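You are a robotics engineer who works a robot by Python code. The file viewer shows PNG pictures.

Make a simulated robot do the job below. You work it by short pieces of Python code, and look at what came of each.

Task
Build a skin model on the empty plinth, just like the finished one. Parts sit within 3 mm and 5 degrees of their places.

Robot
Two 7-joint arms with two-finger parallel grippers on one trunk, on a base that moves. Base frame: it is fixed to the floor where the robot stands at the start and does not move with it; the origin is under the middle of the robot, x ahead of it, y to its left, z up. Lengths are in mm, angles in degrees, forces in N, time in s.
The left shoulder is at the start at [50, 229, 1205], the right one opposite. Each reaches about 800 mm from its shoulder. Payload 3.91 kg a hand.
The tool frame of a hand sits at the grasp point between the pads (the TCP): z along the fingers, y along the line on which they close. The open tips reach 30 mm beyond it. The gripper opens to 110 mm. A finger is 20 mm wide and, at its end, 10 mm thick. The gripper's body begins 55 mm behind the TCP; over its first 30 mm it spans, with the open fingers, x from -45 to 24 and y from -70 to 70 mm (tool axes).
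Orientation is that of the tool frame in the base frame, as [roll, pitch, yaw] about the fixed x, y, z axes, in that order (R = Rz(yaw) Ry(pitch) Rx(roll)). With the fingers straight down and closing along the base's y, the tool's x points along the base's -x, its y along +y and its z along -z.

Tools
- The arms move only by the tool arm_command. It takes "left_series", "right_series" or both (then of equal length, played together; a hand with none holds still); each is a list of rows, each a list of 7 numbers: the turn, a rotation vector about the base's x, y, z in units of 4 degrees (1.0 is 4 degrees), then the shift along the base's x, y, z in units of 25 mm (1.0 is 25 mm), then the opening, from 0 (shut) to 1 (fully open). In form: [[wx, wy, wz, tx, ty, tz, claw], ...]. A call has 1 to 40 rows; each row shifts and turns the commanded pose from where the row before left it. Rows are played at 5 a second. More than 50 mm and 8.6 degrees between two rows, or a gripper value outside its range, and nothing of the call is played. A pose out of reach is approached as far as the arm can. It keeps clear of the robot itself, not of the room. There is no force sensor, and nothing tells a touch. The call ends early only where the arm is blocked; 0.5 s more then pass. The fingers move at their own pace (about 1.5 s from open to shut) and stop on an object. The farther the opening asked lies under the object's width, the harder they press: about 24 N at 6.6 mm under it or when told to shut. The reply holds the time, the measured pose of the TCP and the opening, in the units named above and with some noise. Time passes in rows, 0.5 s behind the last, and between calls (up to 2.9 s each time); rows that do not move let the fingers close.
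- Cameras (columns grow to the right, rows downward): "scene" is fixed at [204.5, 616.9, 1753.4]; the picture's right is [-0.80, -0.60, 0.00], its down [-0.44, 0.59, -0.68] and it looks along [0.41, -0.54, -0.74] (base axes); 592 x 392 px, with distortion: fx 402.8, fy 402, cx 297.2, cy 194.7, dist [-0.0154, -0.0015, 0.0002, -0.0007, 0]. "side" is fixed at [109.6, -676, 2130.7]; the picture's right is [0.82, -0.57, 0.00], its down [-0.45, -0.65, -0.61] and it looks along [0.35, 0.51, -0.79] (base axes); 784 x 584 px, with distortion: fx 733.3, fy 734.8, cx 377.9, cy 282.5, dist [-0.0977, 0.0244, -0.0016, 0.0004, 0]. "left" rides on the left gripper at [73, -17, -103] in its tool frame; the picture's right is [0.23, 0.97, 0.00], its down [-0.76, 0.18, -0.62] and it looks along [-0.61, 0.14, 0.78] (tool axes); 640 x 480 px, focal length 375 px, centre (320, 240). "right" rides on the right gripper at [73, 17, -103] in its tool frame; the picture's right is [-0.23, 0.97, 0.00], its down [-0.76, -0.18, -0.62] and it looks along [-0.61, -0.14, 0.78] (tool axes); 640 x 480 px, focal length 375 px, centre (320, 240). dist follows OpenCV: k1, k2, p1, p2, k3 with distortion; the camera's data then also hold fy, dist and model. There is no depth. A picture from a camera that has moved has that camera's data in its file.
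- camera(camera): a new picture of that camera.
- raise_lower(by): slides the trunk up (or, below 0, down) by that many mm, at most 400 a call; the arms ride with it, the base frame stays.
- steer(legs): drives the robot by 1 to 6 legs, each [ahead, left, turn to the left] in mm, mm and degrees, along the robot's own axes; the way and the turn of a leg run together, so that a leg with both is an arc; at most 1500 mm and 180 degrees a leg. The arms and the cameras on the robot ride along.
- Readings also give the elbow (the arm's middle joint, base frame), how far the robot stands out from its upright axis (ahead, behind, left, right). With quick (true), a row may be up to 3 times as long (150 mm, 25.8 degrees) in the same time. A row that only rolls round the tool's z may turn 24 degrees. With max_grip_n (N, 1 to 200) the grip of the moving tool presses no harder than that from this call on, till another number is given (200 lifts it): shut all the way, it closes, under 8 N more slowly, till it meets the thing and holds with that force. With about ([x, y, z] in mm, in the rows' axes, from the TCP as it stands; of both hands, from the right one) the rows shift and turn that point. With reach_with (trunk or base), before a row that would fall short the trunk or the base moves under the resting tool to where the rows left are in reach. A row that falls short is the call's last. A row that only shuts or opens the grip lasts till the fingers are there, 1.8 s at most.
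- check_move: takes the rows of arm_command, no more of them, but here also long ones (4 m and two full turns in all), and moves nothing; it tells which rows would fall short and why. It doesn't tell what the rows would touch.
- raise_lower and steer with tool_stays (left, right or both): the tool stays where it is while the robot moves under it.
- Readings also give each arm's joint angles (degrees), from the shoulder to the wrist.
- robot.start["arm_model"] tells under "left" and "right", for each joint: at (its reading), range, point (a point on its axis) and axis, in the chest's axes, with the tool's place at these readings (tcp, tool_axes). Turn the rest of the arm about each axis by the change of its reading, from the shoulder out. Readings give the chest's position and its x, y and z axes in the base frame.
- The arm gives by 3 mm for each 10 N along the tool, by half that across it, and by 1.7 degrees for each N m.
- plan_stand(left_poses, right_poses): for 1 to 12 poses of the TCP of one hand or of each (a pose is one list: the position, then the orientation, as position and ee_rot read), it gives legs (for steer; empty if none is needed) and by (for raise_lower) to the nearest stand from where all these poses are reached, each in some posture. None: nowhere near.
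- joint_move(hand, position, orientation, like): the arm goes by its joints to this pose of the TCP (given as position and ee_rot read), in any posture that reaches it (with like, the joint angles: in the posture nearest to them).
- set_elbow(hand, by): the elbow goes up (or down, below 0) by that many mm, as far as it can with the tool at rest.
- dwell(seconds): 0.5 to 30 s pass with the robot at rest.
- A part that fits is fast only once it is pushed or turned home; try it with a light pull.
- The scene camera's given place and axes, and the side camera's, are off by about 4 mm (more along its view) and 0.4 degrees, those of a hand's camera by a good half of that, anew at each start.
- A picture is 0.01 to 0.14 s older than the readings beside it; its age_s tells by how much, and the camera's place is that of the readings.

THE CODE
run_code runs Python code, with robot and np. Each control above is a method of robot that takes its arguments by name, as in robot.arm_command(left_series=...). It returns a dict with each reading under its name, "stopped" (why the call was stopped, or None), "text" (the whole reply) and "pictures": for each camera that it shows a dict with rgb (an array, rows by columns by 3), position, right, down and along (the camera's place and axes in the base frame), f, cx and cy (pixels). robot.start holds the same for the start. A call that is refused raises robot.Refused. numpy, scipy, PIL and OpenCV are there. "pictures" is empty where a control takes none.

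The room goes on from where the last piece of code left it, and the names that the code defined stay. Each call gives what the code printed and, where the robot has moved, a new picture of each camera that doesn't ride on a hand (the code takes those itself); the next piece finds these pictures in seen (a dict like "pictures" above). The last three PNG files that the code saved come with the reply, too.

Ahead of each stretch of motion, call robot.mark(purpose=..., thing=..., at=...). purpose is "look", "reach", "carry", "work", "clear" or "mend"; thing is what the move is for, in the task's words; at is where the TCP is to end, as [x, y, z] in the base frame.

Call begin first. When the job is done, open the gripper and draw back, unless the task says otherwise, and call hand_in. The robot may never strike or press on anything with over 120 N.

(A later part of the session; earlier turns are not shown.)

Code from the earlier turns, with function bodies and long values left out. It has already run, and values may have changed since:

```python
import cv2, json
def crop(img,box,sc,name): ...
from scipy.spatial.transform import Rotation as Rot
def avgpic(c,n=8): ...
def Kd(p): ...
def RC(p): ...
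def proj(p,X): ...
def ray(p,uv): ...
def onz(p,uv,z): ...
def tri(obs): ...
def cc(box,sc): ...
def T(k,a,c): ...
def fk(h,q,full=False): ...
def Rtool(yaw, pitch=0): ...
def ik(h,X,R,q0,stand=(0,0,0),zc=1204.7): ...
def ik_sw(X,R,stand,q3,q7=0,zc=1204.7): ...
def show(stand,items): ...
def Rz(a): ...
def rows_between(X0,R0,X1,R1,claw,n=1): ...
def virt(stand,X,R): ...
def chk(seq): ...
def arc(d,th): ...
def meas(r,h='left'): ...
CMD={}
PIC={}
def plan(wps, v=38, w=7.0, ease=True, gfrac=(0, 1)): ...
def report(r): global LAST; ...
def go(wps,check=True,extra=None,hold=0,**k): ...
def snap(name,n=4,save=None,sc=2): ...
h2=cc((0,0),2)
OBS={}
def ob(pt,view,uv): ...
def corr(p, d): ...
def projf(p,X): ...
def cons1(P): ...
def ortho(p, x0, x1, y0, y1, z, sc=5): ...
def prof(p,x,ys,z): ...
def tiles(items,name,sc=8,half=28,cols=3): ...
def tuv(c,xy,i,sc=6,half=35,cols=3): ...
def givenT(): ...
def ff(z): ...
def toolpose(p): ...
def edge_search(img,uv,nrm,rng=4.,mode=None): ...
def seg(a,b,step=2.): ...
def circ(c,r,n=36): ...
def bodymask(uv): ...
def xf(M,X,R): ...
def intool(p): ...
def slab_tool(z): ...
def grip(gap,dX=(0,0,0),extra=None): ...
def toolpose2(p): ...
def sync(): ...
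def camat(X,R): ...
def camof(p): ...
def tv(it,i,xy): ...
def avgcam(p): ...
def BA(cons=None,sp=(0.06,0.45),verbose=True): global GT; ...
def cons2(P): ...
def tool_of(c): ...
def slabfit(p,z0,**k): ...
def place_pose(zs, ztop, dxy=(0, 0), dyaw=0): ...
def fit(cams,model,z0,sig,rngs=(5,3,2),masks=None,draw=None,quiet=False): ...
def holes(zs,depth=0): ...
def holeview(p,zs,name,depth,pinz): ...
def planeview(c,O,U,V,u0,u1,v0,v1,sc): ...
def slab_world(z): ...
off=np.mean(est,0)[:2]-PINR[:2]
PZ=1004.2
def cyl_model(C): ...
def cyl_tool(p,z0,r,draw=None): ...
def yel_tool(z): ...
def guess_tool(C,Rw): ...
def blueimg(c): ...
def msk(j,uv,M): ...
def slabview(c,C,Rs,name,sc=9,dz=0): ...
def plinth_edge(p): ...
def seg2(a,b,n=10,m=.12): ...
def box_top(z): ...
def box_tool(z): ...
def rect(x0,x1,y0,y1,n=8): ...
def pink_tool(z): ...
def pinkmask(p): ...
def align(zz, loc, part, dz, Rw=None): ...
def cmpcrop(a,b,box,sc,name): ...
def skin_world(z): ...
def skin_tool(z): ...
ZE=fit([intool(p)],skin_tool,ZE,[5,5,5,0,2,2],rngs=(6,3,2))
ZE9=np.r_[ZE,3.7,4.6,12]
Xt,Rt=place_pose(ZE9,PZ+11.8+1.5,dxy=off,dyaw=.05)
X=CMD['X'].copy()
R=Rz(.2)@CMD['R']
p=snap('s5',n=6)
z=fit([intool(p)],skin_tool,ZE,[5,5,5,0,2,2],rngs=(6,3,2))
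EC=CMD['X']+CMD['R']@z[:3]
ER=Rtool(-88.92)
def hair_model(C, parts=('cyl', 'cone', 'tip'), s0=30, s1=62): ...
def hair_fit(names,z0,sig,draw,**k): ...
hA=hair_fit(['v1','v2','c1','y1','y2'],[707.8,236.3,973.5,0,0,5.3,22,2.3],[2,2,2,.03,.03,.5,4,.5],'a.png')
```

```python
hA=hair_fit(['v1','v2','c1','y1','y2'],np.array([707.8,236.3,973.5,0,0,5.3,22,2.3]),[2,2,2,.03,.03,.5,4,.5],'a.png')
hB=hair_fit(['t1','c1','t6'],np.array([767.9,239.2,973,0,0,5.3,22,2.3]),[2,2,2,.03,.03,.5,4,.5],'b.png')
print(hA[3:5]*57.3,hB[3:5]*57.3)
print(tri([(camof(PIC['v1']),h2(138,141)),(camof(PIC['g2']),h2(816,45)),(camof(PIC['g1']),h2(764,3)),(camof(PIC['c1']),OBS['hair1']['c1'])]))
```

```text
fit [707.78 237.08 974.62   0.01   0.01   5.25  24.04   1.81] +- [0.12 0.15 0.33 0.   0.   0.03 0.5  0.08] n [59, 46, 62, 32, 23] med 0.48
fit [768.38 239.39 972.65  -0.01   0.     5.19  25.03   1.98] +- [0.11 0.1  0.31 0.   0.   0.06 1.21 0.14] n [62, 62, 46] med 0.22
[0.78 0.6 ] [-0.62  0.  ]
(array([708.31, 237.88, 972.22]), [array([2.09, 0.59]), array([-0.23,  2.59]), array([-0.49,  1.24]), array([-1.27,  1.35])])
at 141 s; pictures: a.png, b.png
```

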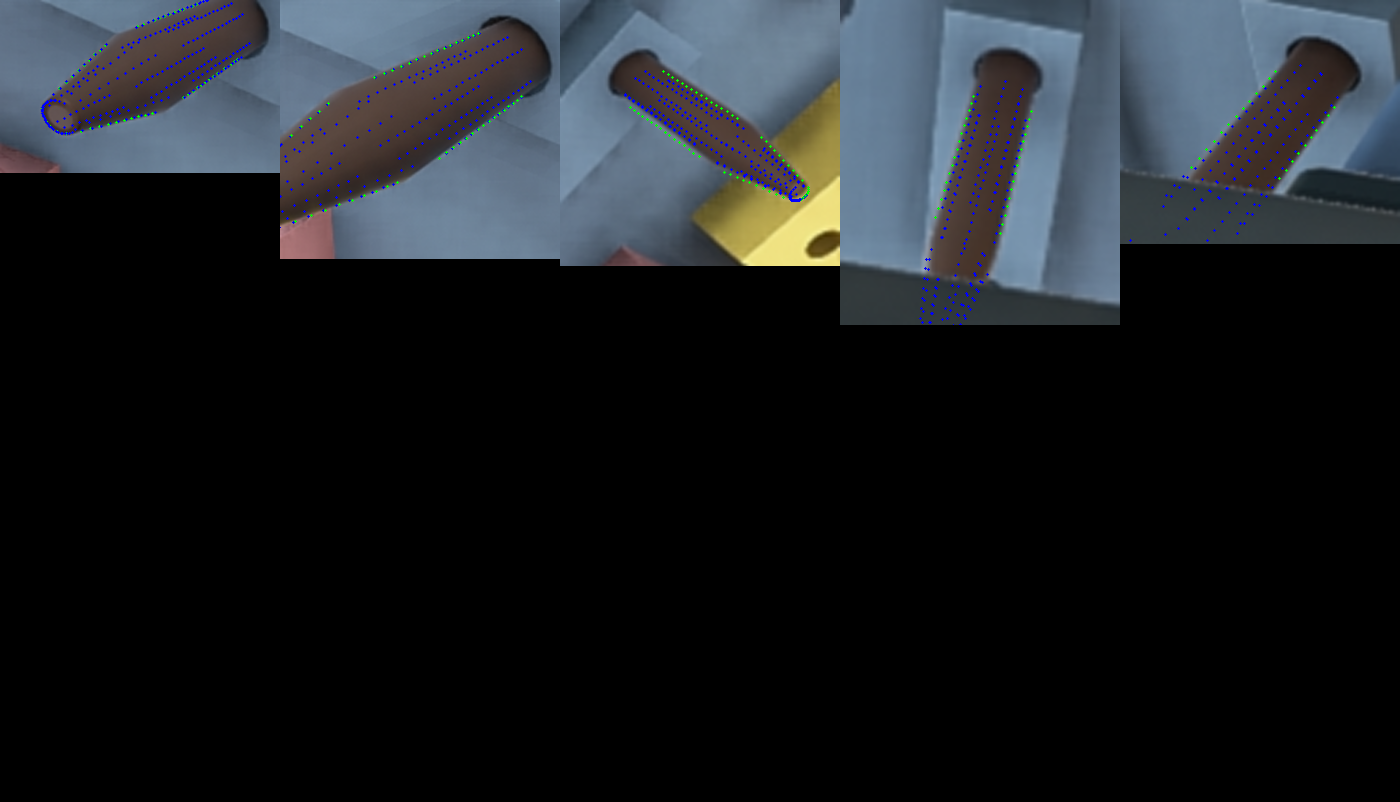

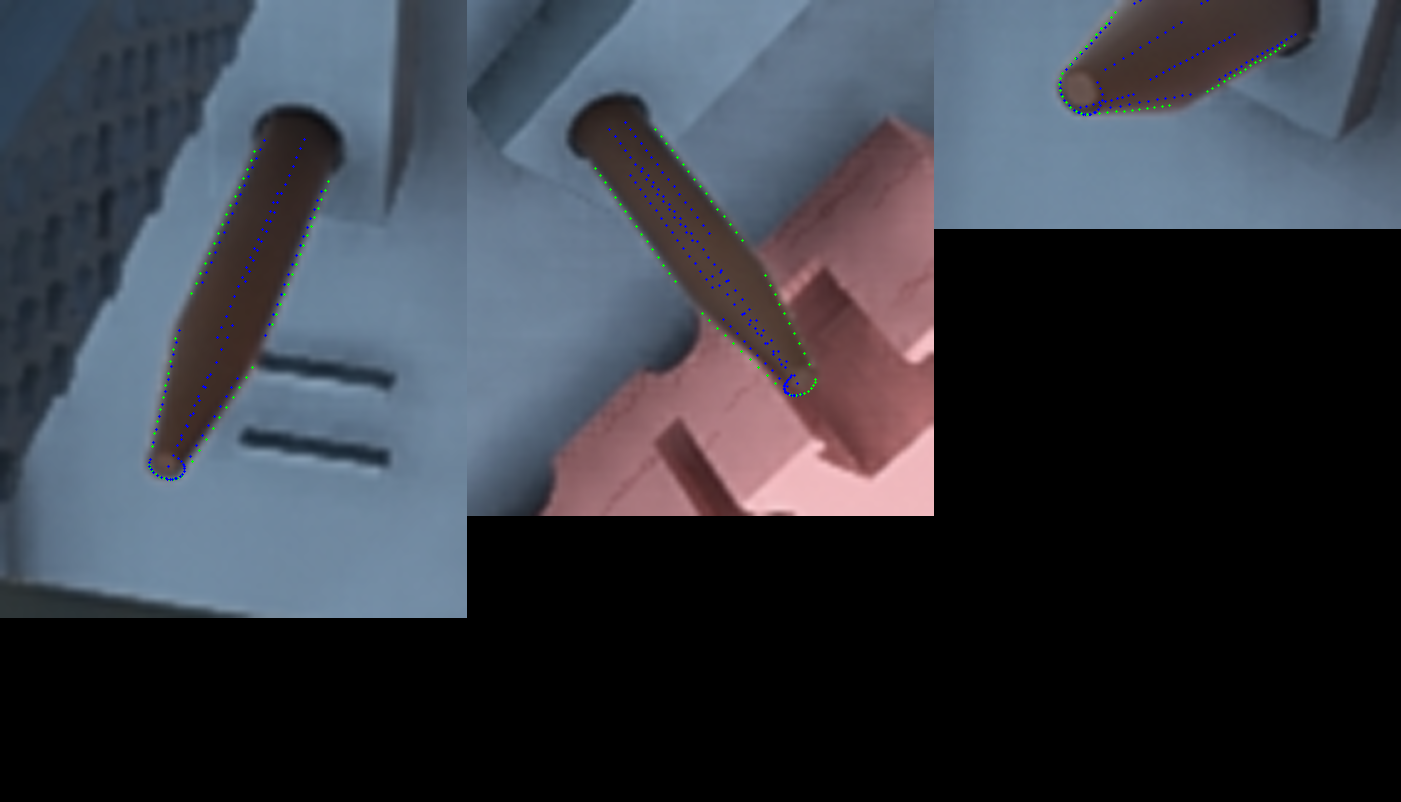

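```python
X=CMD['X'].copy()
robot.mark(purpose='clear',thing='top skin layer (epidermis) of the skin model',at=[608,-345,1065])
r=grip(68)
p=snap('s6',n=3); z=fit([intool(p)],skin_tool,ZE,[5,5,5,0,2,2],rngs=(6,3,2))
HB=np.array([768.2,239.3,972.7]); Rh=Rtool(-45)
robot.mark(purpose='reach',thing='first hair of the skin model',at=[768.2,239.3,957.7])
r=go([(X+[0,0,24],None,68),(X+[14,70,42],Rtool(-84),62),((745,170,1052),Rtool(-48),34),(HB+[0,0,36],Rh,32)],v=42)
p=snap('h1',n=4,save='a.png'); sync()
c=camof(p); hb=fit([c],hair_model(c['position']),np.array([*HB,0,0,5.2,24,2.]),[2,2,.3,.015,.015,.1,1,.3],rngs=(5,3,2),draw='b.png')
```

```text
t 142.0 stop None X [ 607.7 -354.  1026.4] err [-0.16 -0.49 -0.96] rot err [-0.01  0.01 -0.  ] gap 68.5 q [85.1, 8.7, -76.8, 48.5, -101.9, 96.0, -5.5] chest [118.4, 11.6, 1209.5]
s6 cam in tool(meas) [  73.12  -16.9  -102.07] (cmd) [  73.58  -16.74 -101.13] along [-608.58  141.07  780.94] right [226.95 973.84   0.8 ]
fit [-6.98 -0.23 21.31  0.   -0.08 -0.02] +- [0.06 0.04 0.12 0.   0.17 0.05] n [228] med 0.23
18 rows
t 146.2 stop None X [ 767.9  238.5 1008.3] err [-0.3 -0.8 -0.4] rot err [0.07 0.07 0.2 ] gap 32.3 q [65.6, 101.3, -72.5, 88.6, -85.2, 83.7, -12.4] chest [118.1, 11.7, 1206.0]
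h1 cam in tool(meas) [  73.    -17.28 -102.53] (cmd) [  73.47  -16.76 -102.  ] along [-604.84  141.    783.76] right [225.77 974.13  -0.99]
sync [ 767.6   238.48 1007.71] [-179.99    0.01  -44.85] dX [-0.6  -0.82 -0.99] dR [0.01 0.   0.15]
fit [768.1  239.01 972.71   0.    -0.     5.25  24.07   1.79] +- [0.28 0.2  0.3  0.01 0.01 0.06 0.82 0.18] n [62] med 0.11
at 146 s; pictures: scene, side, a.png, b.png
```

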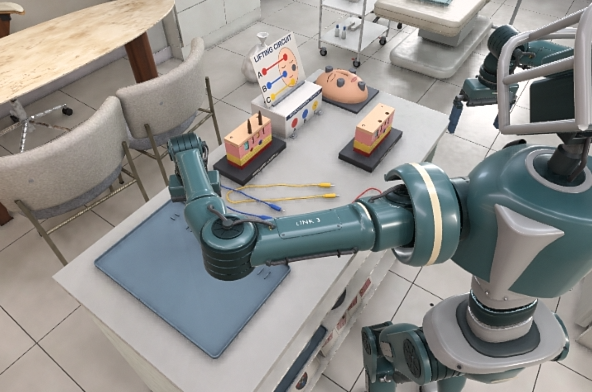

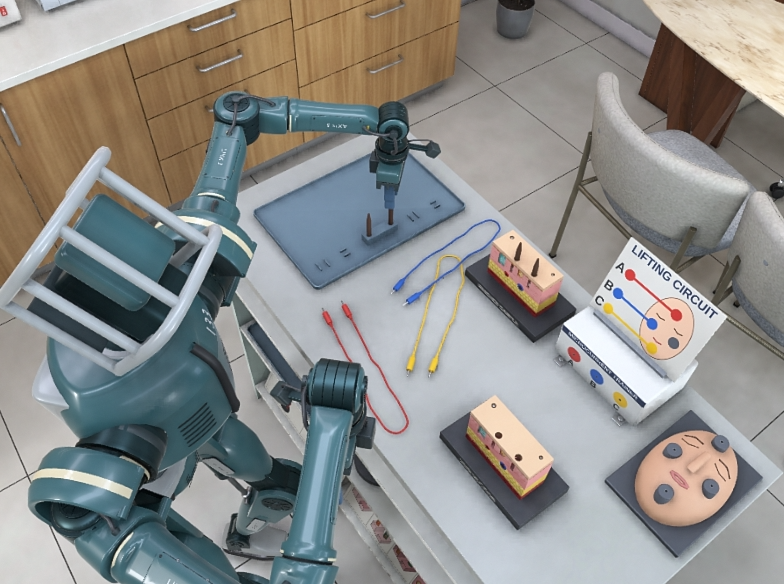

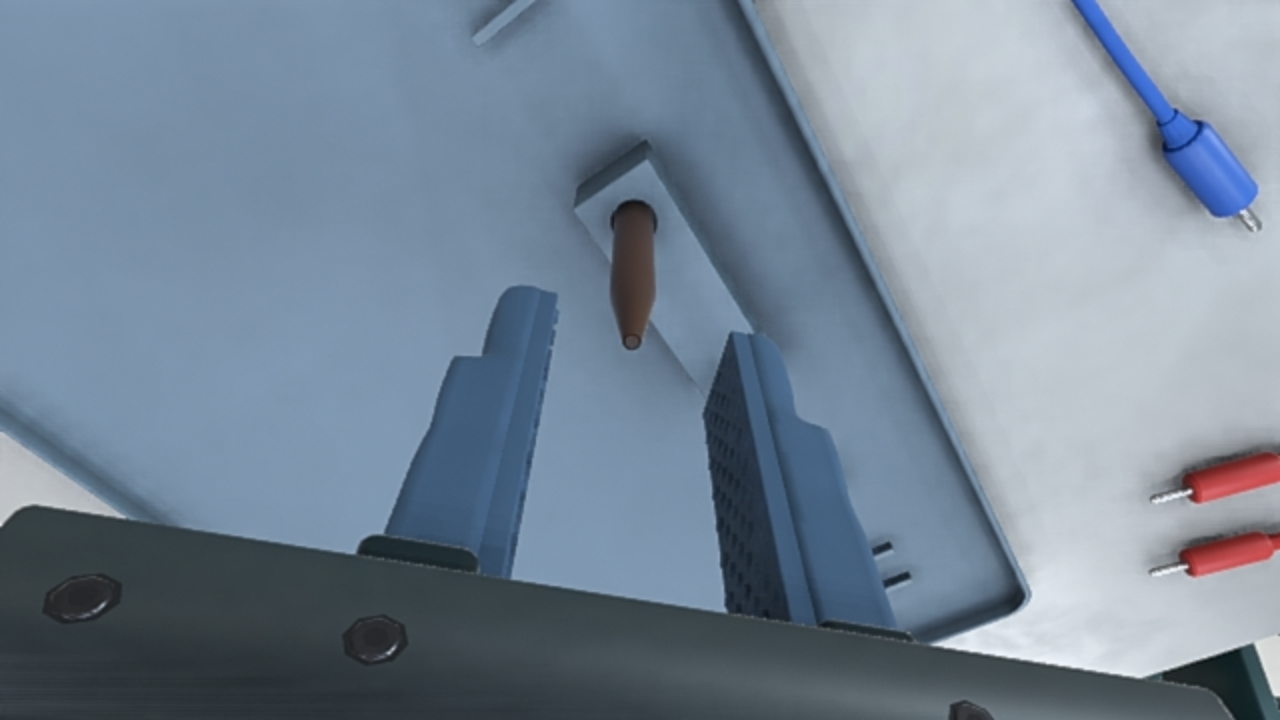

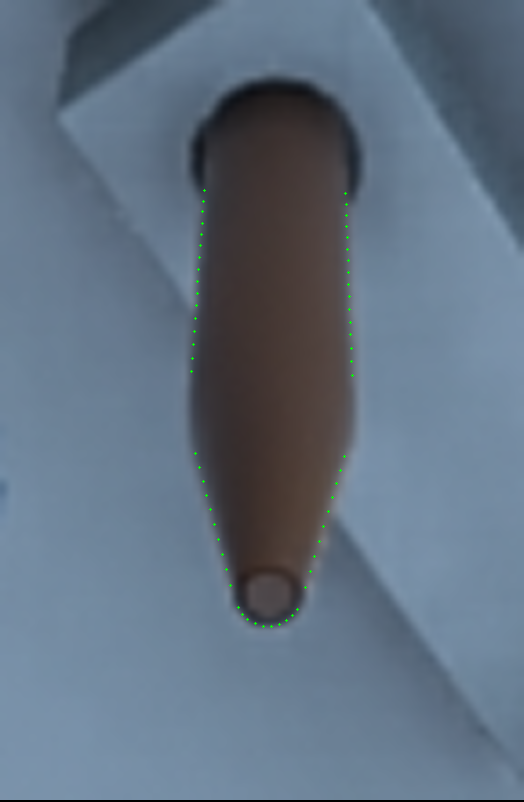

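```python
r=go([((hb[0],hb[1],957.7),Rh,20)],v=17)
p=snap('h2',n=4,save='a.png'); sync()
def hair_tool(p,z0,sig,draw=None,**k):
    c=intool(p); m=hair_model(c['position'],**k); m.sg=1.
    return fit([c],m,np.array(z0,float),sig,rngs=(5,3,2),draw=draw)
g=CMD['R'].T@(hb[:3]-CMD['X']); print(g); dn=CMD['R'].T@[0,0,-1.]
ht=hair_tool(p,[*g,dn[0],dn[1],5.25,24,1.8],[2,2,.5,.003,.003,.05,.5,.2],draw='b.png')
```

```text
5 rows
t 147.6 stop None X [768.7 238.2 957.5] err [ 0.6  -0.81 -0.2 ] rot err [0.07 0.07 0.2 ] gap 20.9 q [61.7, 99.6, -77.8, 87.3, -84.5, 74.6, -12.7] chest [118.1, 11.8, 1206.0]
h2 cam in tool(meas) [  73.35  -16.5  -103.43] (cmd) [  74.46  -16.61 -103.1 ] along [-606.04  139.94  783.06] right [225.   974.34   0.21]
sync [768.25 237.88 957.4 ] [-179.97    0.05  -44.87] dX [ 0.14 -1.12 -0.3 ] dR [0.06 0.01 0.13]
[ -0.91  -0.7  -15.31]
fit [ -0.34   0.28 -15.54   0.    -0.     5.3   23.65   1.91] +- [0.42 0.11 0.46 0.   0.   0.04 0.45 0.12] n [62] med 0.15
at 148 s; pictures: scene, side, a.png, b.png
```

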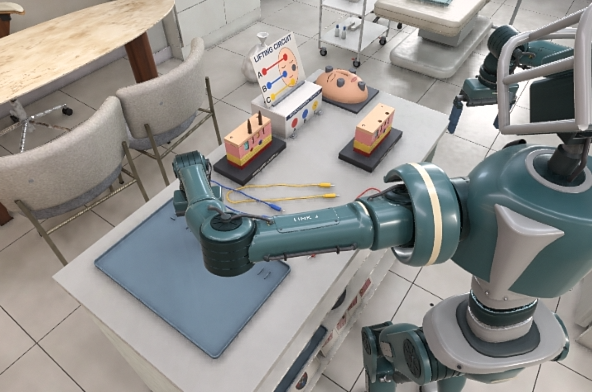

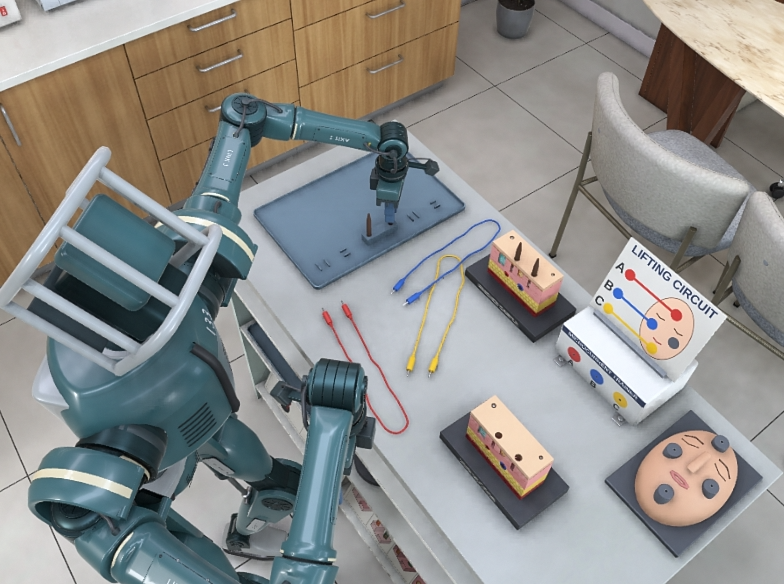

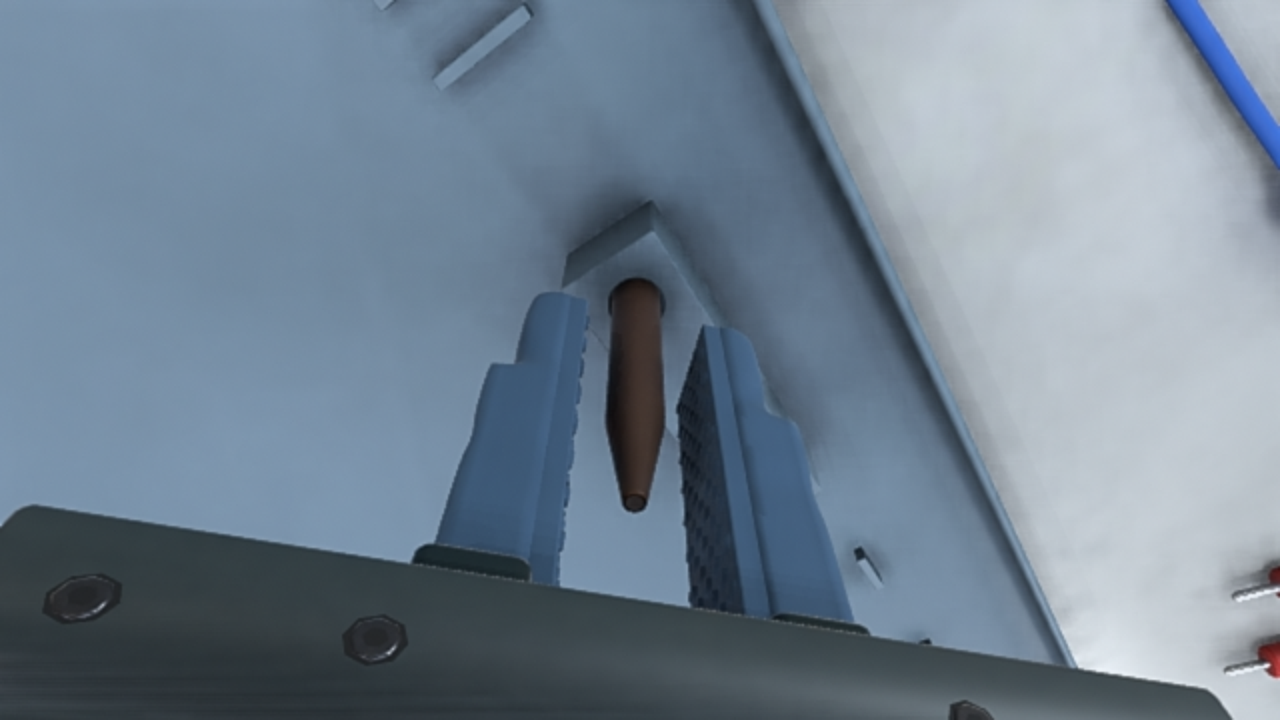

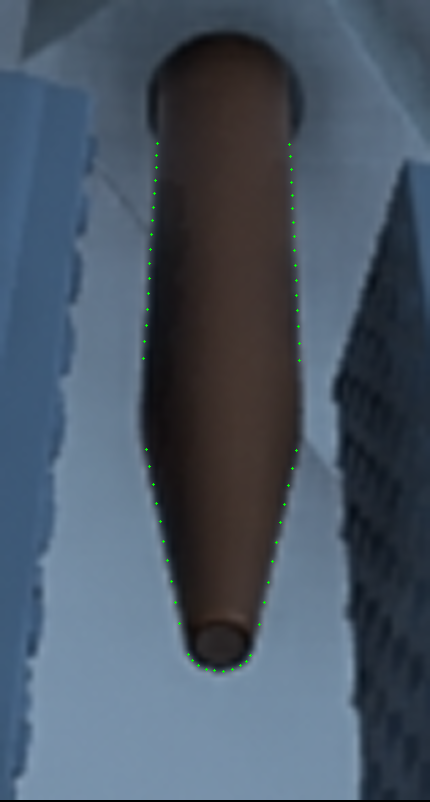

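```python
r=grip(0)
p=snap('h3',n=4); sync()
ht=hair_tool(p,ht,[2,2,0,.01,.01,.05,.5,.2])
assert 8.5<r['left_finger_gap']<11.5
H2=EC+ER@[38,18.5,0]; print(H2)
robot.mark(purpose='carry',thing='first hair of the skin model',at=[float(H2[0]),float(H2[1]),1040])
X=CMD['X'].copy(); Rp=Rtool(-89)
r=go([(X+[0,0,22],None,0),(X+[0,0,55],None,0),((735,140,1075),Rtool(-50),0),(H2+[3,55,100],Rp,0),(H2+[0,0,79],Rp,0)],v=36)
p=snap('h4',n=6,save='a.png'); sync()
SKM=np.vstack([seg((-75,-28,0),(75,-28,0)),seg((-75,28,0),(75,28,0)),seg((75,-28,0),(75,28,0)),seg((-75,-28,0),(-75,28,0)),circ((60,-12,0),3.7),circ((-60,-12,0),4.6),circ((-11.9,18.5,0),6.1),circ((38,18.5,0),6.1)])
def skin_tool2(z): return xf(SKM,np.array(z[:3]),Rot.from_euler('xyz',z[3:6],degrees=True).as_matrix())
def occl(p):
    f=p['rgb'].astype(float); bad=(f[...,2]>f[...,0]+18)&(f.sum(2)<420)
    bad=cv2.dilate(cv2.erode(bad.astype('u1'),np.ones((3,3),'u1')),np.ones((7,7),'u1'))>0
    bad[140:290,300:336]=True
    return lambda j,uv,M:~bad[np.clip(uv[:,1].astype(int),0,479),np.clip(uv[:,0].astype(int),0,639)]
zz=fit([intool(p)],skin_tool2,guess_tool(EC,ER),[3,3,3,0,0,1],rngs=(4,3,2),draw='b.png',masks=occl(p))
crop(p['rgb'],(285,95,355,185),11,'c.png')
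```

```text
t 148.4 stop None X [768.7 238.1 957.8] err [0.45 0.22 0.4 ] rot err [0.01 0.06 0.07] gap 9.3 q [61.7, 99.7, -77.8, 87.4, -84.6, 74.6, -12.7] chest [118.0, 11.8, 1206.0]
h3 cam in tool(meas) [  73.35  -16.5  -103.43] (cmd) [  73.58  -17.12 -103.76] along [-605.89  139.8   783.16] right [224.93 974.41   0.21]
sync [768.26 237.78 957.69] [-179.97    0.05  -44.87] dX [ 0.01 -0.1   0.29] dR [-0. -0. -0.]
fit [ -0.03  -0.05 -15.54   0.01   0.03   5.27  23.78   1.92] +- [0.22 0.09 0.   0.01 0.   0.04 0.47 0.13] n [61] med 0.43
[ 590.21 -384.88 1004.92]
23 rows
t 153.4 stop None X [ 590.4 -382.7 1084.2] err [0.19 2.18 0.28] rot err [-0.2 -0.1 -0.4] gap 9.2 q [93.8, 0.3, -81.4, 36.1, -94.7, 98.0, -9.0] chest [119.1, 10.6, 1208.2]
h4 cam in tool(meas) [  73.23  -16.12 -102.02] (cmd) [  70.81  -15.65 -102.58] along [-606.83  140.45  782.44] right [224.11 974.5   -1.12]
sync [ 589.62 -382.5  1083.43] [-179.91   -0.23  -89.5 ] dX [-0.59  2.37 -0.49] dR [-0.23 -0.09 -0.5 ]
fit [-35.7  -17.76  78.58  -0.09  -0.23  -0.79] +- [0.08 0.05 0.19 0.   0.   0.05] n [220] med 0.17
at 153 s; pictures: scene, side, a.png, b.png, c.png
```

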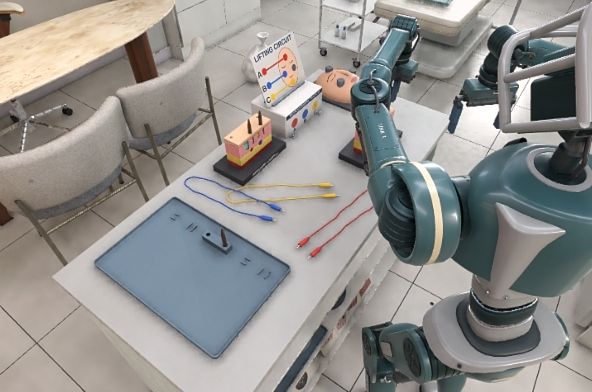

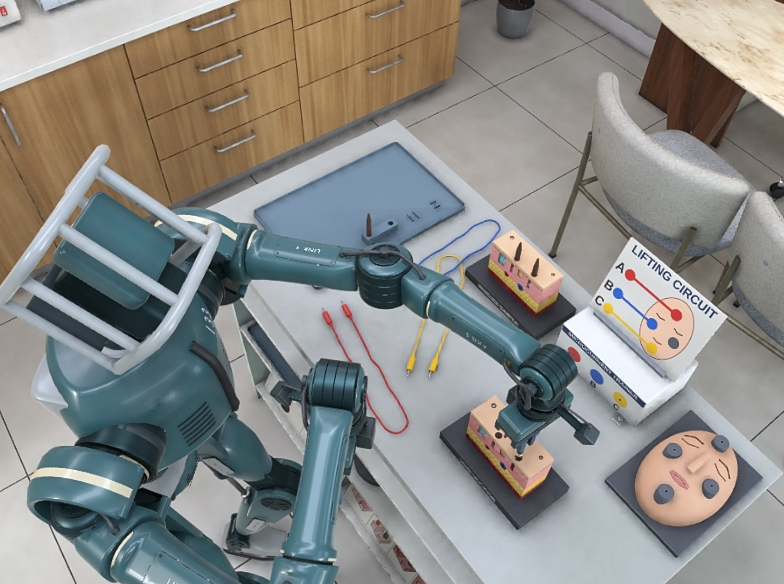

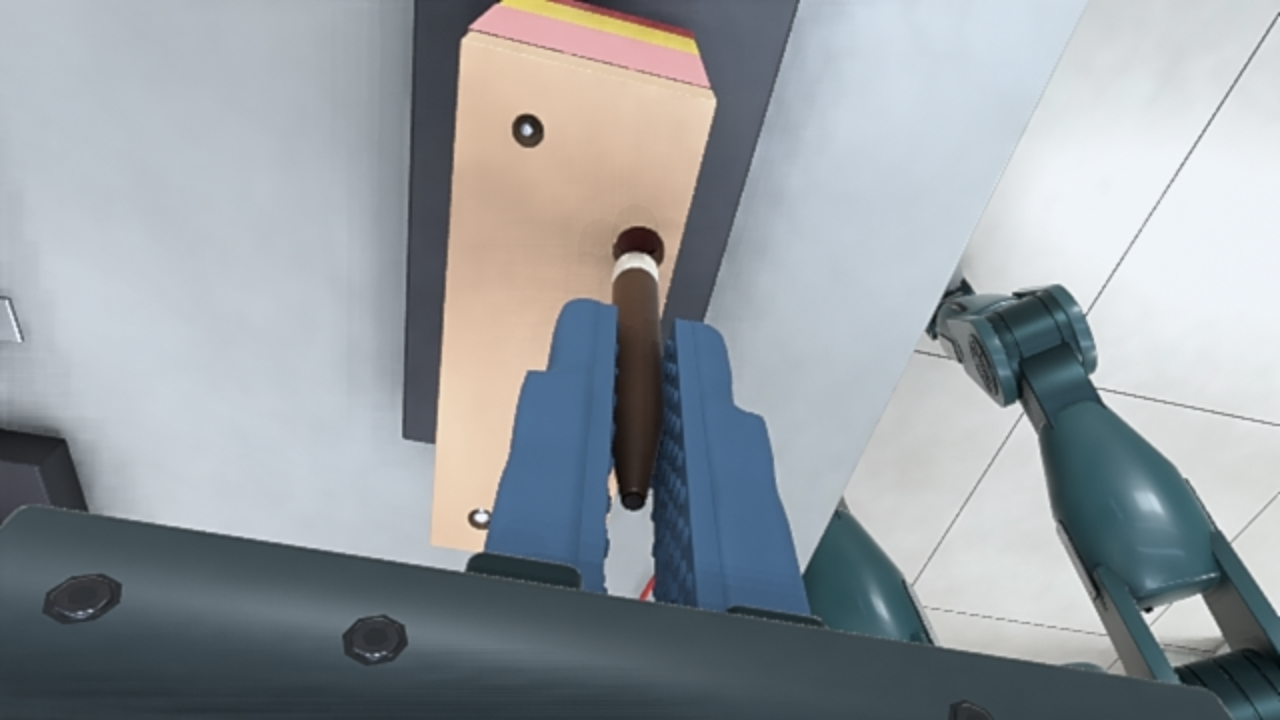

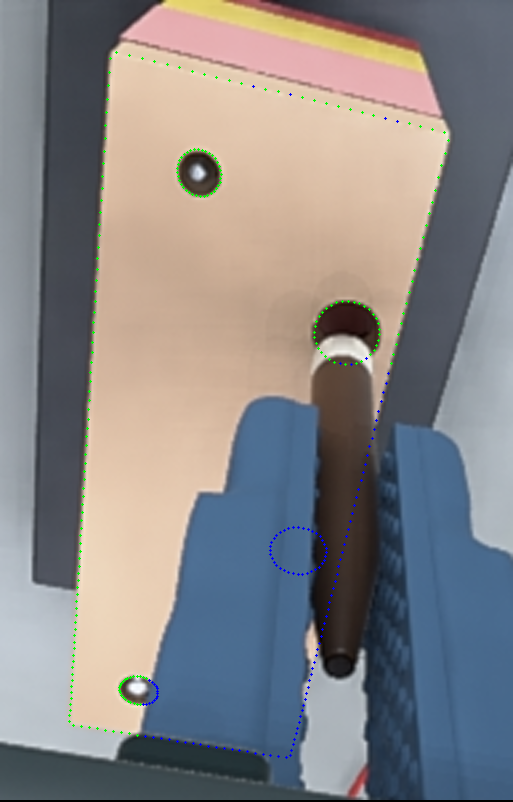

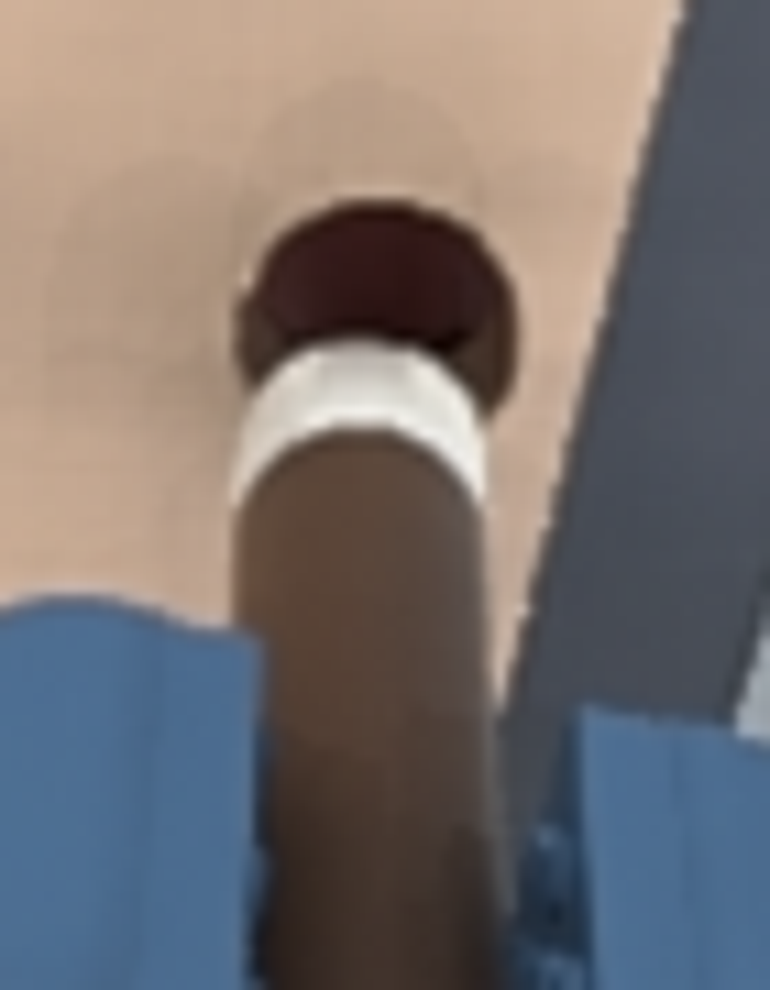

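```python
cu=cc((285,95),11); T_=intool(p)
for zf in(68,70,72): print(zf,onz(T_,[cu(362,337)],zf)[0]-[5.25,0,0], onz(T_,[cu(360,428)],zf-10)[0]-[5.25,0,0])
HF=[-0.2,-0.2,72.3]
X,R=align(zz,[38,18.5,0],HF,1.5,Rw=CMD['R']); d=X-CMD['X']; d[:2]-=np.sign(d[:2])*np.minimum(np.abs(d[:2])*.3,.5)
r=go([(CMD['X']+d,None,0)],v=2.5)
p=snap('h5',n=6); sync()
zz=fit([intool(p)],skin_tool2,guess_tool(EC,ER),[3,3,3,0,0,1],rngs=(4,3,2),masks=occl(p))
X,R=align(zz,[38,18.5,0],HF,1.5,Rw=CMD['R'])
crop(p['rgb'],(290,105,345,160),15,'c.png')
```

```text
68 [ 1.19 -1.45 68.  ] [ 1.33 -1.52 58.  ]
70 [ 0.42 -1.28 70.  ] [ 0.51 -1.34 60.  ]
72 [-0.36 -1.11 72.  ] [-0.31 -1.16 62.  ]
move [-0.39 -2.78 -4.9 ] [0. 0. 0.]
5 rows
t 154.8 stop None X [ 590.2 -386.1 1078.2] err [ 0.85 -1.32 -0.34] rot err [ 0.03 -0.01  0.1 ] gap 9.2 q [93.4, -0.6, -81.6, 34.6, -94.9, 97.4, -9.6] chest [119.1, 10.6, 1208.2]
h5 cam in tool(meas) [  73.84  -16.81 -102.51] (cmd) [  75.18  -17.75 -102.14] along [-607.46  143.84  781.23] right [226.52 974.02  -3.11]
sync [ 589.56 -386.16 1077.75] [-179.98   -0.19  -89.43] dX [ 0.21 -1.38 -0.79] dR [0.04 0.07 0.07]
fit [-38.71 -18.06  73.45  -0.02  -0.19  -0.75] +- [0.1  0.05 0.22 0.   0.   0.05] n [197] med 0.2
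move [-0.14  0.27  0.23] [0. 0. 0.]
at 155 s; pictures: scene, side, c.png
```

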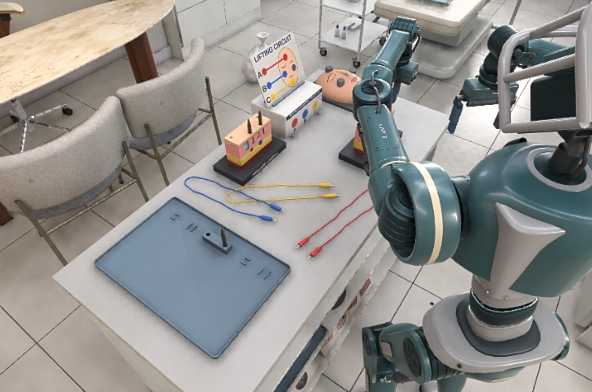

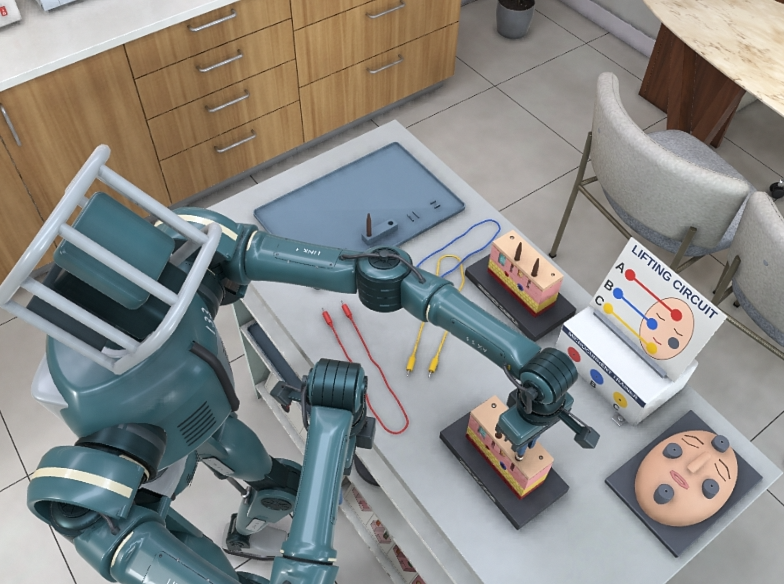

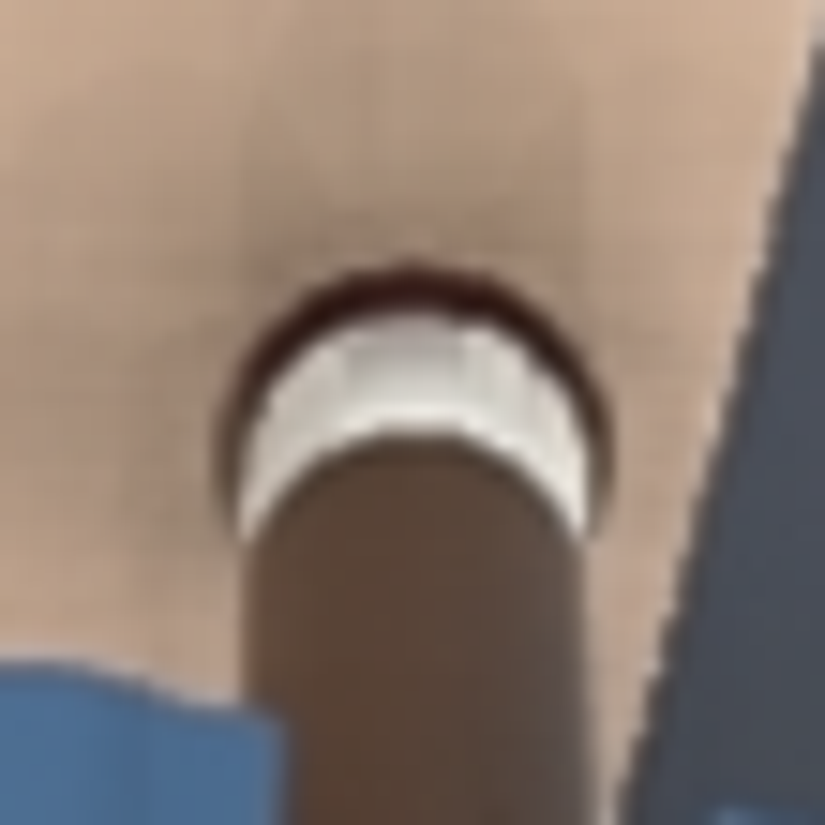

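```python
r=go([(CMD['X']+[0,0,-19],None,0)],v=4.5)
p=snap('h6',n=4); sync()
zz=fit([intool(p)],skin_tool2,guess_tool(EC,ER),[3,3,3,0,0,1],rngs=(4,3,2),masks=occl(p))
X,R=align(zz,[38,18.5,0],HF,-37.8,Rw=CMD['R'])
cmpcrop('h5','h6',(280,110,360,270),6,'a.png')
```

```text
7 rows
t 156.5 stop None X [ 589.2 -385.  1059.8] err [-0.36  1.16  1.05] rot err [-0.01 -0.08  0.03] gap 9.2 q [91.6, 0.0, -82.2, 36.0, -95.3, 95.7, -9.0] chest [119.1, 10.6, 1208.2]
h6 cam in tool(meas) [  74.25  -17.71 -103.01] (cmd) [  73.06  -17.25 -104.1 ] along [-607.44  142.04  781.54] right [224.51 974.5   -2.62]
sync [ 589.12 -385.26 1059.58] [-179.96   -0.2   -89.49] dX [-0.44  0.9   0.83] dR [-0.01 -0.02 -0.06]
fit [-38.06 -17.96  54.59  -0.04  -0.2   -0.83] +- [0.11 0.07 0.29 0.   0.   0.07] n [152] med 0.22
move [ -0.19  -0.34 -20.21] [0. 0. 0.]
at 157 s; pictures: scene, side, a.png
```

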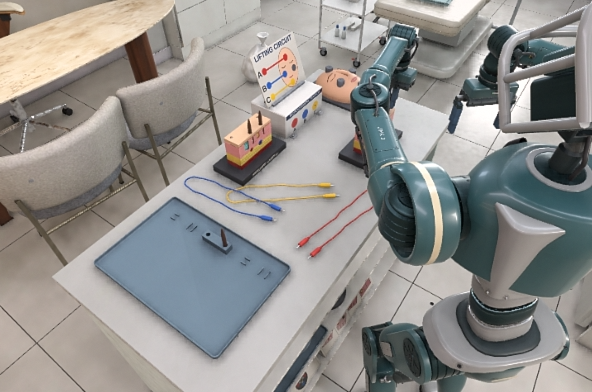

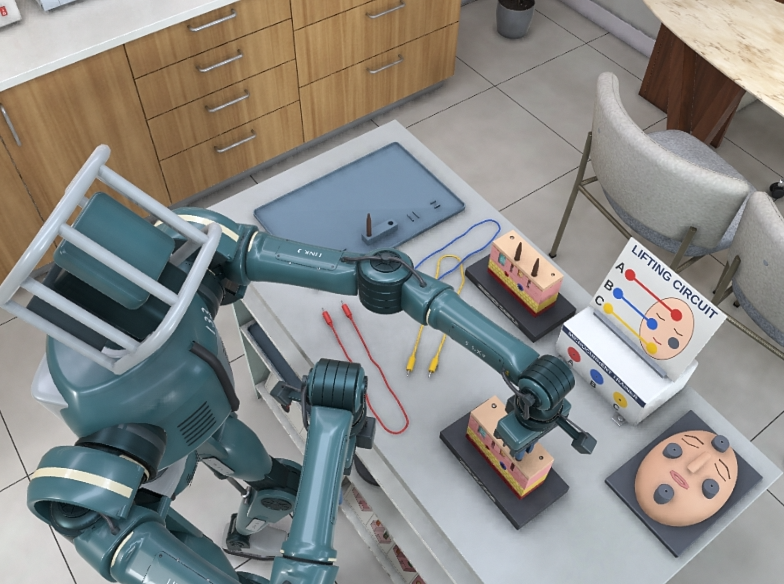

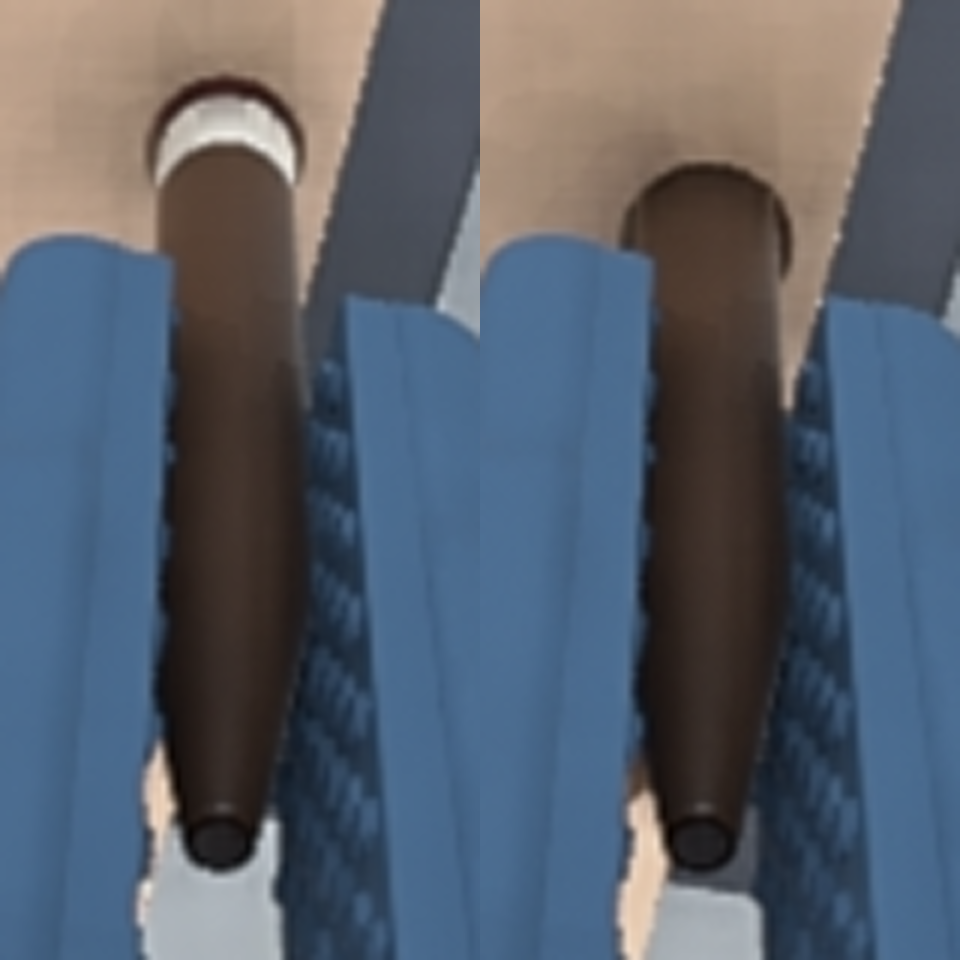

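```python
r=go([(CMD['X']+[-.1,-.15,-20.4],None,0)],v=6)
p=snap('h7',n=4); sync()
zz=fit([intool(p)],skin_tool2,guess_tool(EC,ER),[3,3,3,0,0,1],rngs=(4,3,2),masks=occl(p))
robot.mark(purpose='clear',thing='first hair of the skin model',at=[590,-380,1100])
r=grip(24)
p=snap('h8',n=4)
zz=fit([intool(p)],skin_tool2,guess_tool(EC,ER),[3,3,3,0,0,1],rngs=(4,3,2),masks=occl(p))
h=hair_tool(p,ht*[1,1,1,0,0,1,1,1],[2,2,2,.01,.01,.05,.5,.2],s1=46); print('tip above top slab',zz[2]-h[2])
cmpcrop('h7','h8',(270,110,370,270),6,'a.png')
```

```text
6 rows
t 157.9 stop None X [ 590.8 -383.1 1040.3] err [1.78 2.31 1.12] rot err [ 0.   -0.06  0.09] gap 9.2 q [89.7, 0.4, -82.8, 36.8, -95.9, 93.9, -8.6] chest [119.1, 10.6, 1208.2]
h7 cam in tool(meas) [  76.13  -15.99 -102.51] (cmd) [  73.82  -17.79 -103.65] along [-606.65  142.55  782.04] right [226.11 974.12  -2.21]
sync [ 589.84 -384.36 1039.8 ] [-179.95   -0.22  -89.44] dX [0.82 1.05 0.62] dR [-0.02 -0.02  0.05]
fit [-38.23 -18.22  34.63  -0.05  -0.22  -0.76] +- [0.1  0.09 0.25 0.   0.   0.08] n [132] med 0.2
t 158.7 stop None X [ 590.8 -383.3 1040.3] err [0.96 1.06 0.5 ] rot err [ 0.42  0.36 -0.06] gap 24.5 q [89.8, -0.3, -82.8, 35.4, -95.7, 94.3, -9.3] chest [119.1, 10.6, 1208.2]
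h8 cam in tool(meas) [  74.99  -15.7  -102.85] (cmd) [  74.71  -17.24 -102.69] along [-607.38  142.69  781.48] right [226.69 973.94  -1.59]
fit [-38.43 -18.38  34.99  -0.05  -0.22  -0.83] +- [0.08 0.07 0.19 0.   0.   0.07] n [162] med 0.25
fit [  0.69  -0.33 -14.77  -0.    -0.     5.28  23.63   1.84] +- [0.85 0.2  1.04 0.01 0.   0.04 0.45 0.12] n [62] med 0.14
tip above top slab 49.761844274225965
at 159 s; pictures: scene, side, a.png
```

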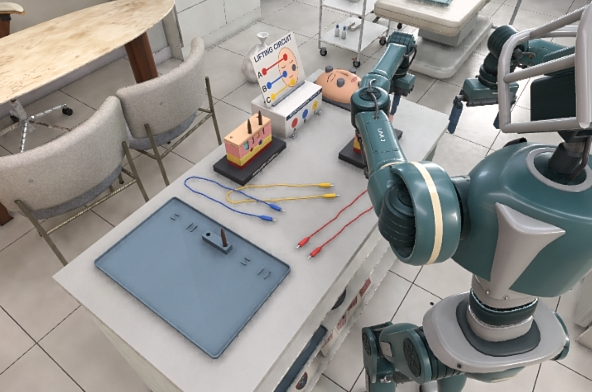

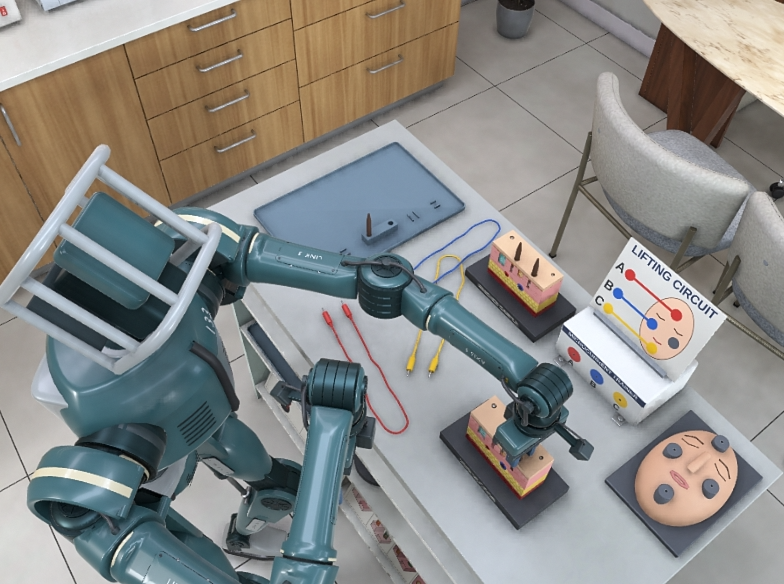

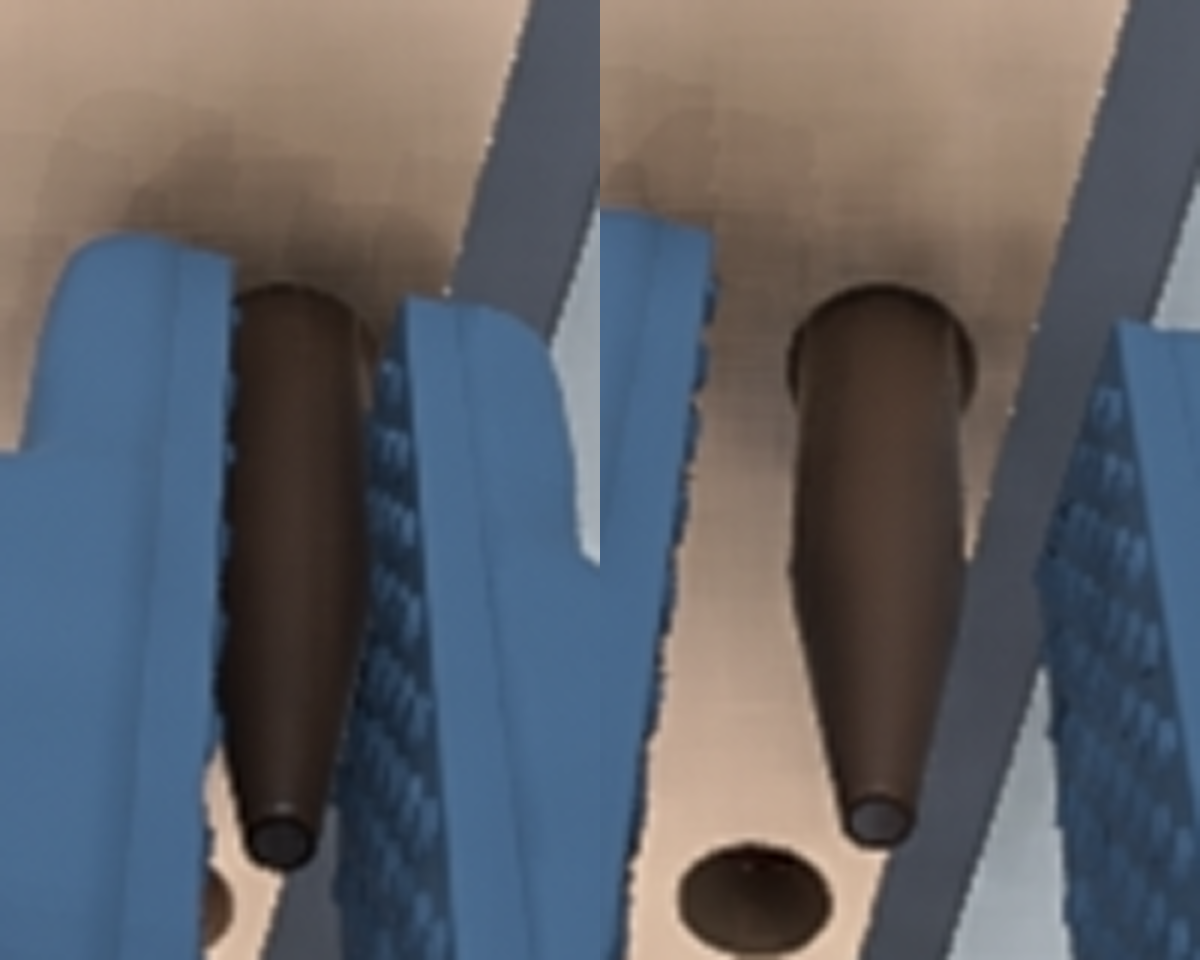

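```python
X=CMD['X'].copy(); HA=np.array([708.0,237.0,972.7]); Rh=Rtool(-45)
robot.mark(purpose='reach',thing='second hair of the skin model',at=[708,237,957.7])
r=go([(X+[0,0,34],None,28),(X+[0,16,56],None,30),(X+[25,140,58],Rtool(-80),32),((695,170,1050),Rtool(-48),32),(HA+[0,0,36],Rh,32)],v=42)
p=snap('i1',n=4,save='a.png'); sync()
c=camof(p); ha=fit([c],hair_model(c['position']),np.array([*HA,0,0,5.25,24,1.85]),[2,2,.3,.015,.015,.1,1,.3],rngs=(5,3,2))
```

```text
19 rows
t 162.9 stop None X [ 708.3  236.8 1008.1] err [ 0.3 -0.2 -0.6] rot err [0.14 0.14 0.1 ] gap 31.7 q [80.3, 110.0, -84.0, 104.3, -87.5, 86.3, -5.8] chest [117.5, 10.8, 1200.3]
i1 cam in tool(meas) [  73.14  -17.2  -103.16] (cmd) [  73.82  -17.39 -102.3 ] along [-606.41  142.55  782.32] right [227.4  973.8   -1.09]
sync [ 707.89  236.7  1007.91] [179.99   0.17 -44.9 ] dX [-0.11 -0.3  -0.79] dR [0.11 0.13 0.1 ]
fit [708.8  237.29 972.7    0.     0.     5.26  23.96   1.77] +- [0.27 0.19 0.3  0.01 0.01 0.06 0.81 0.17] n [62] med 0.07
at 163 s; pictures: scene, side, a.png
```

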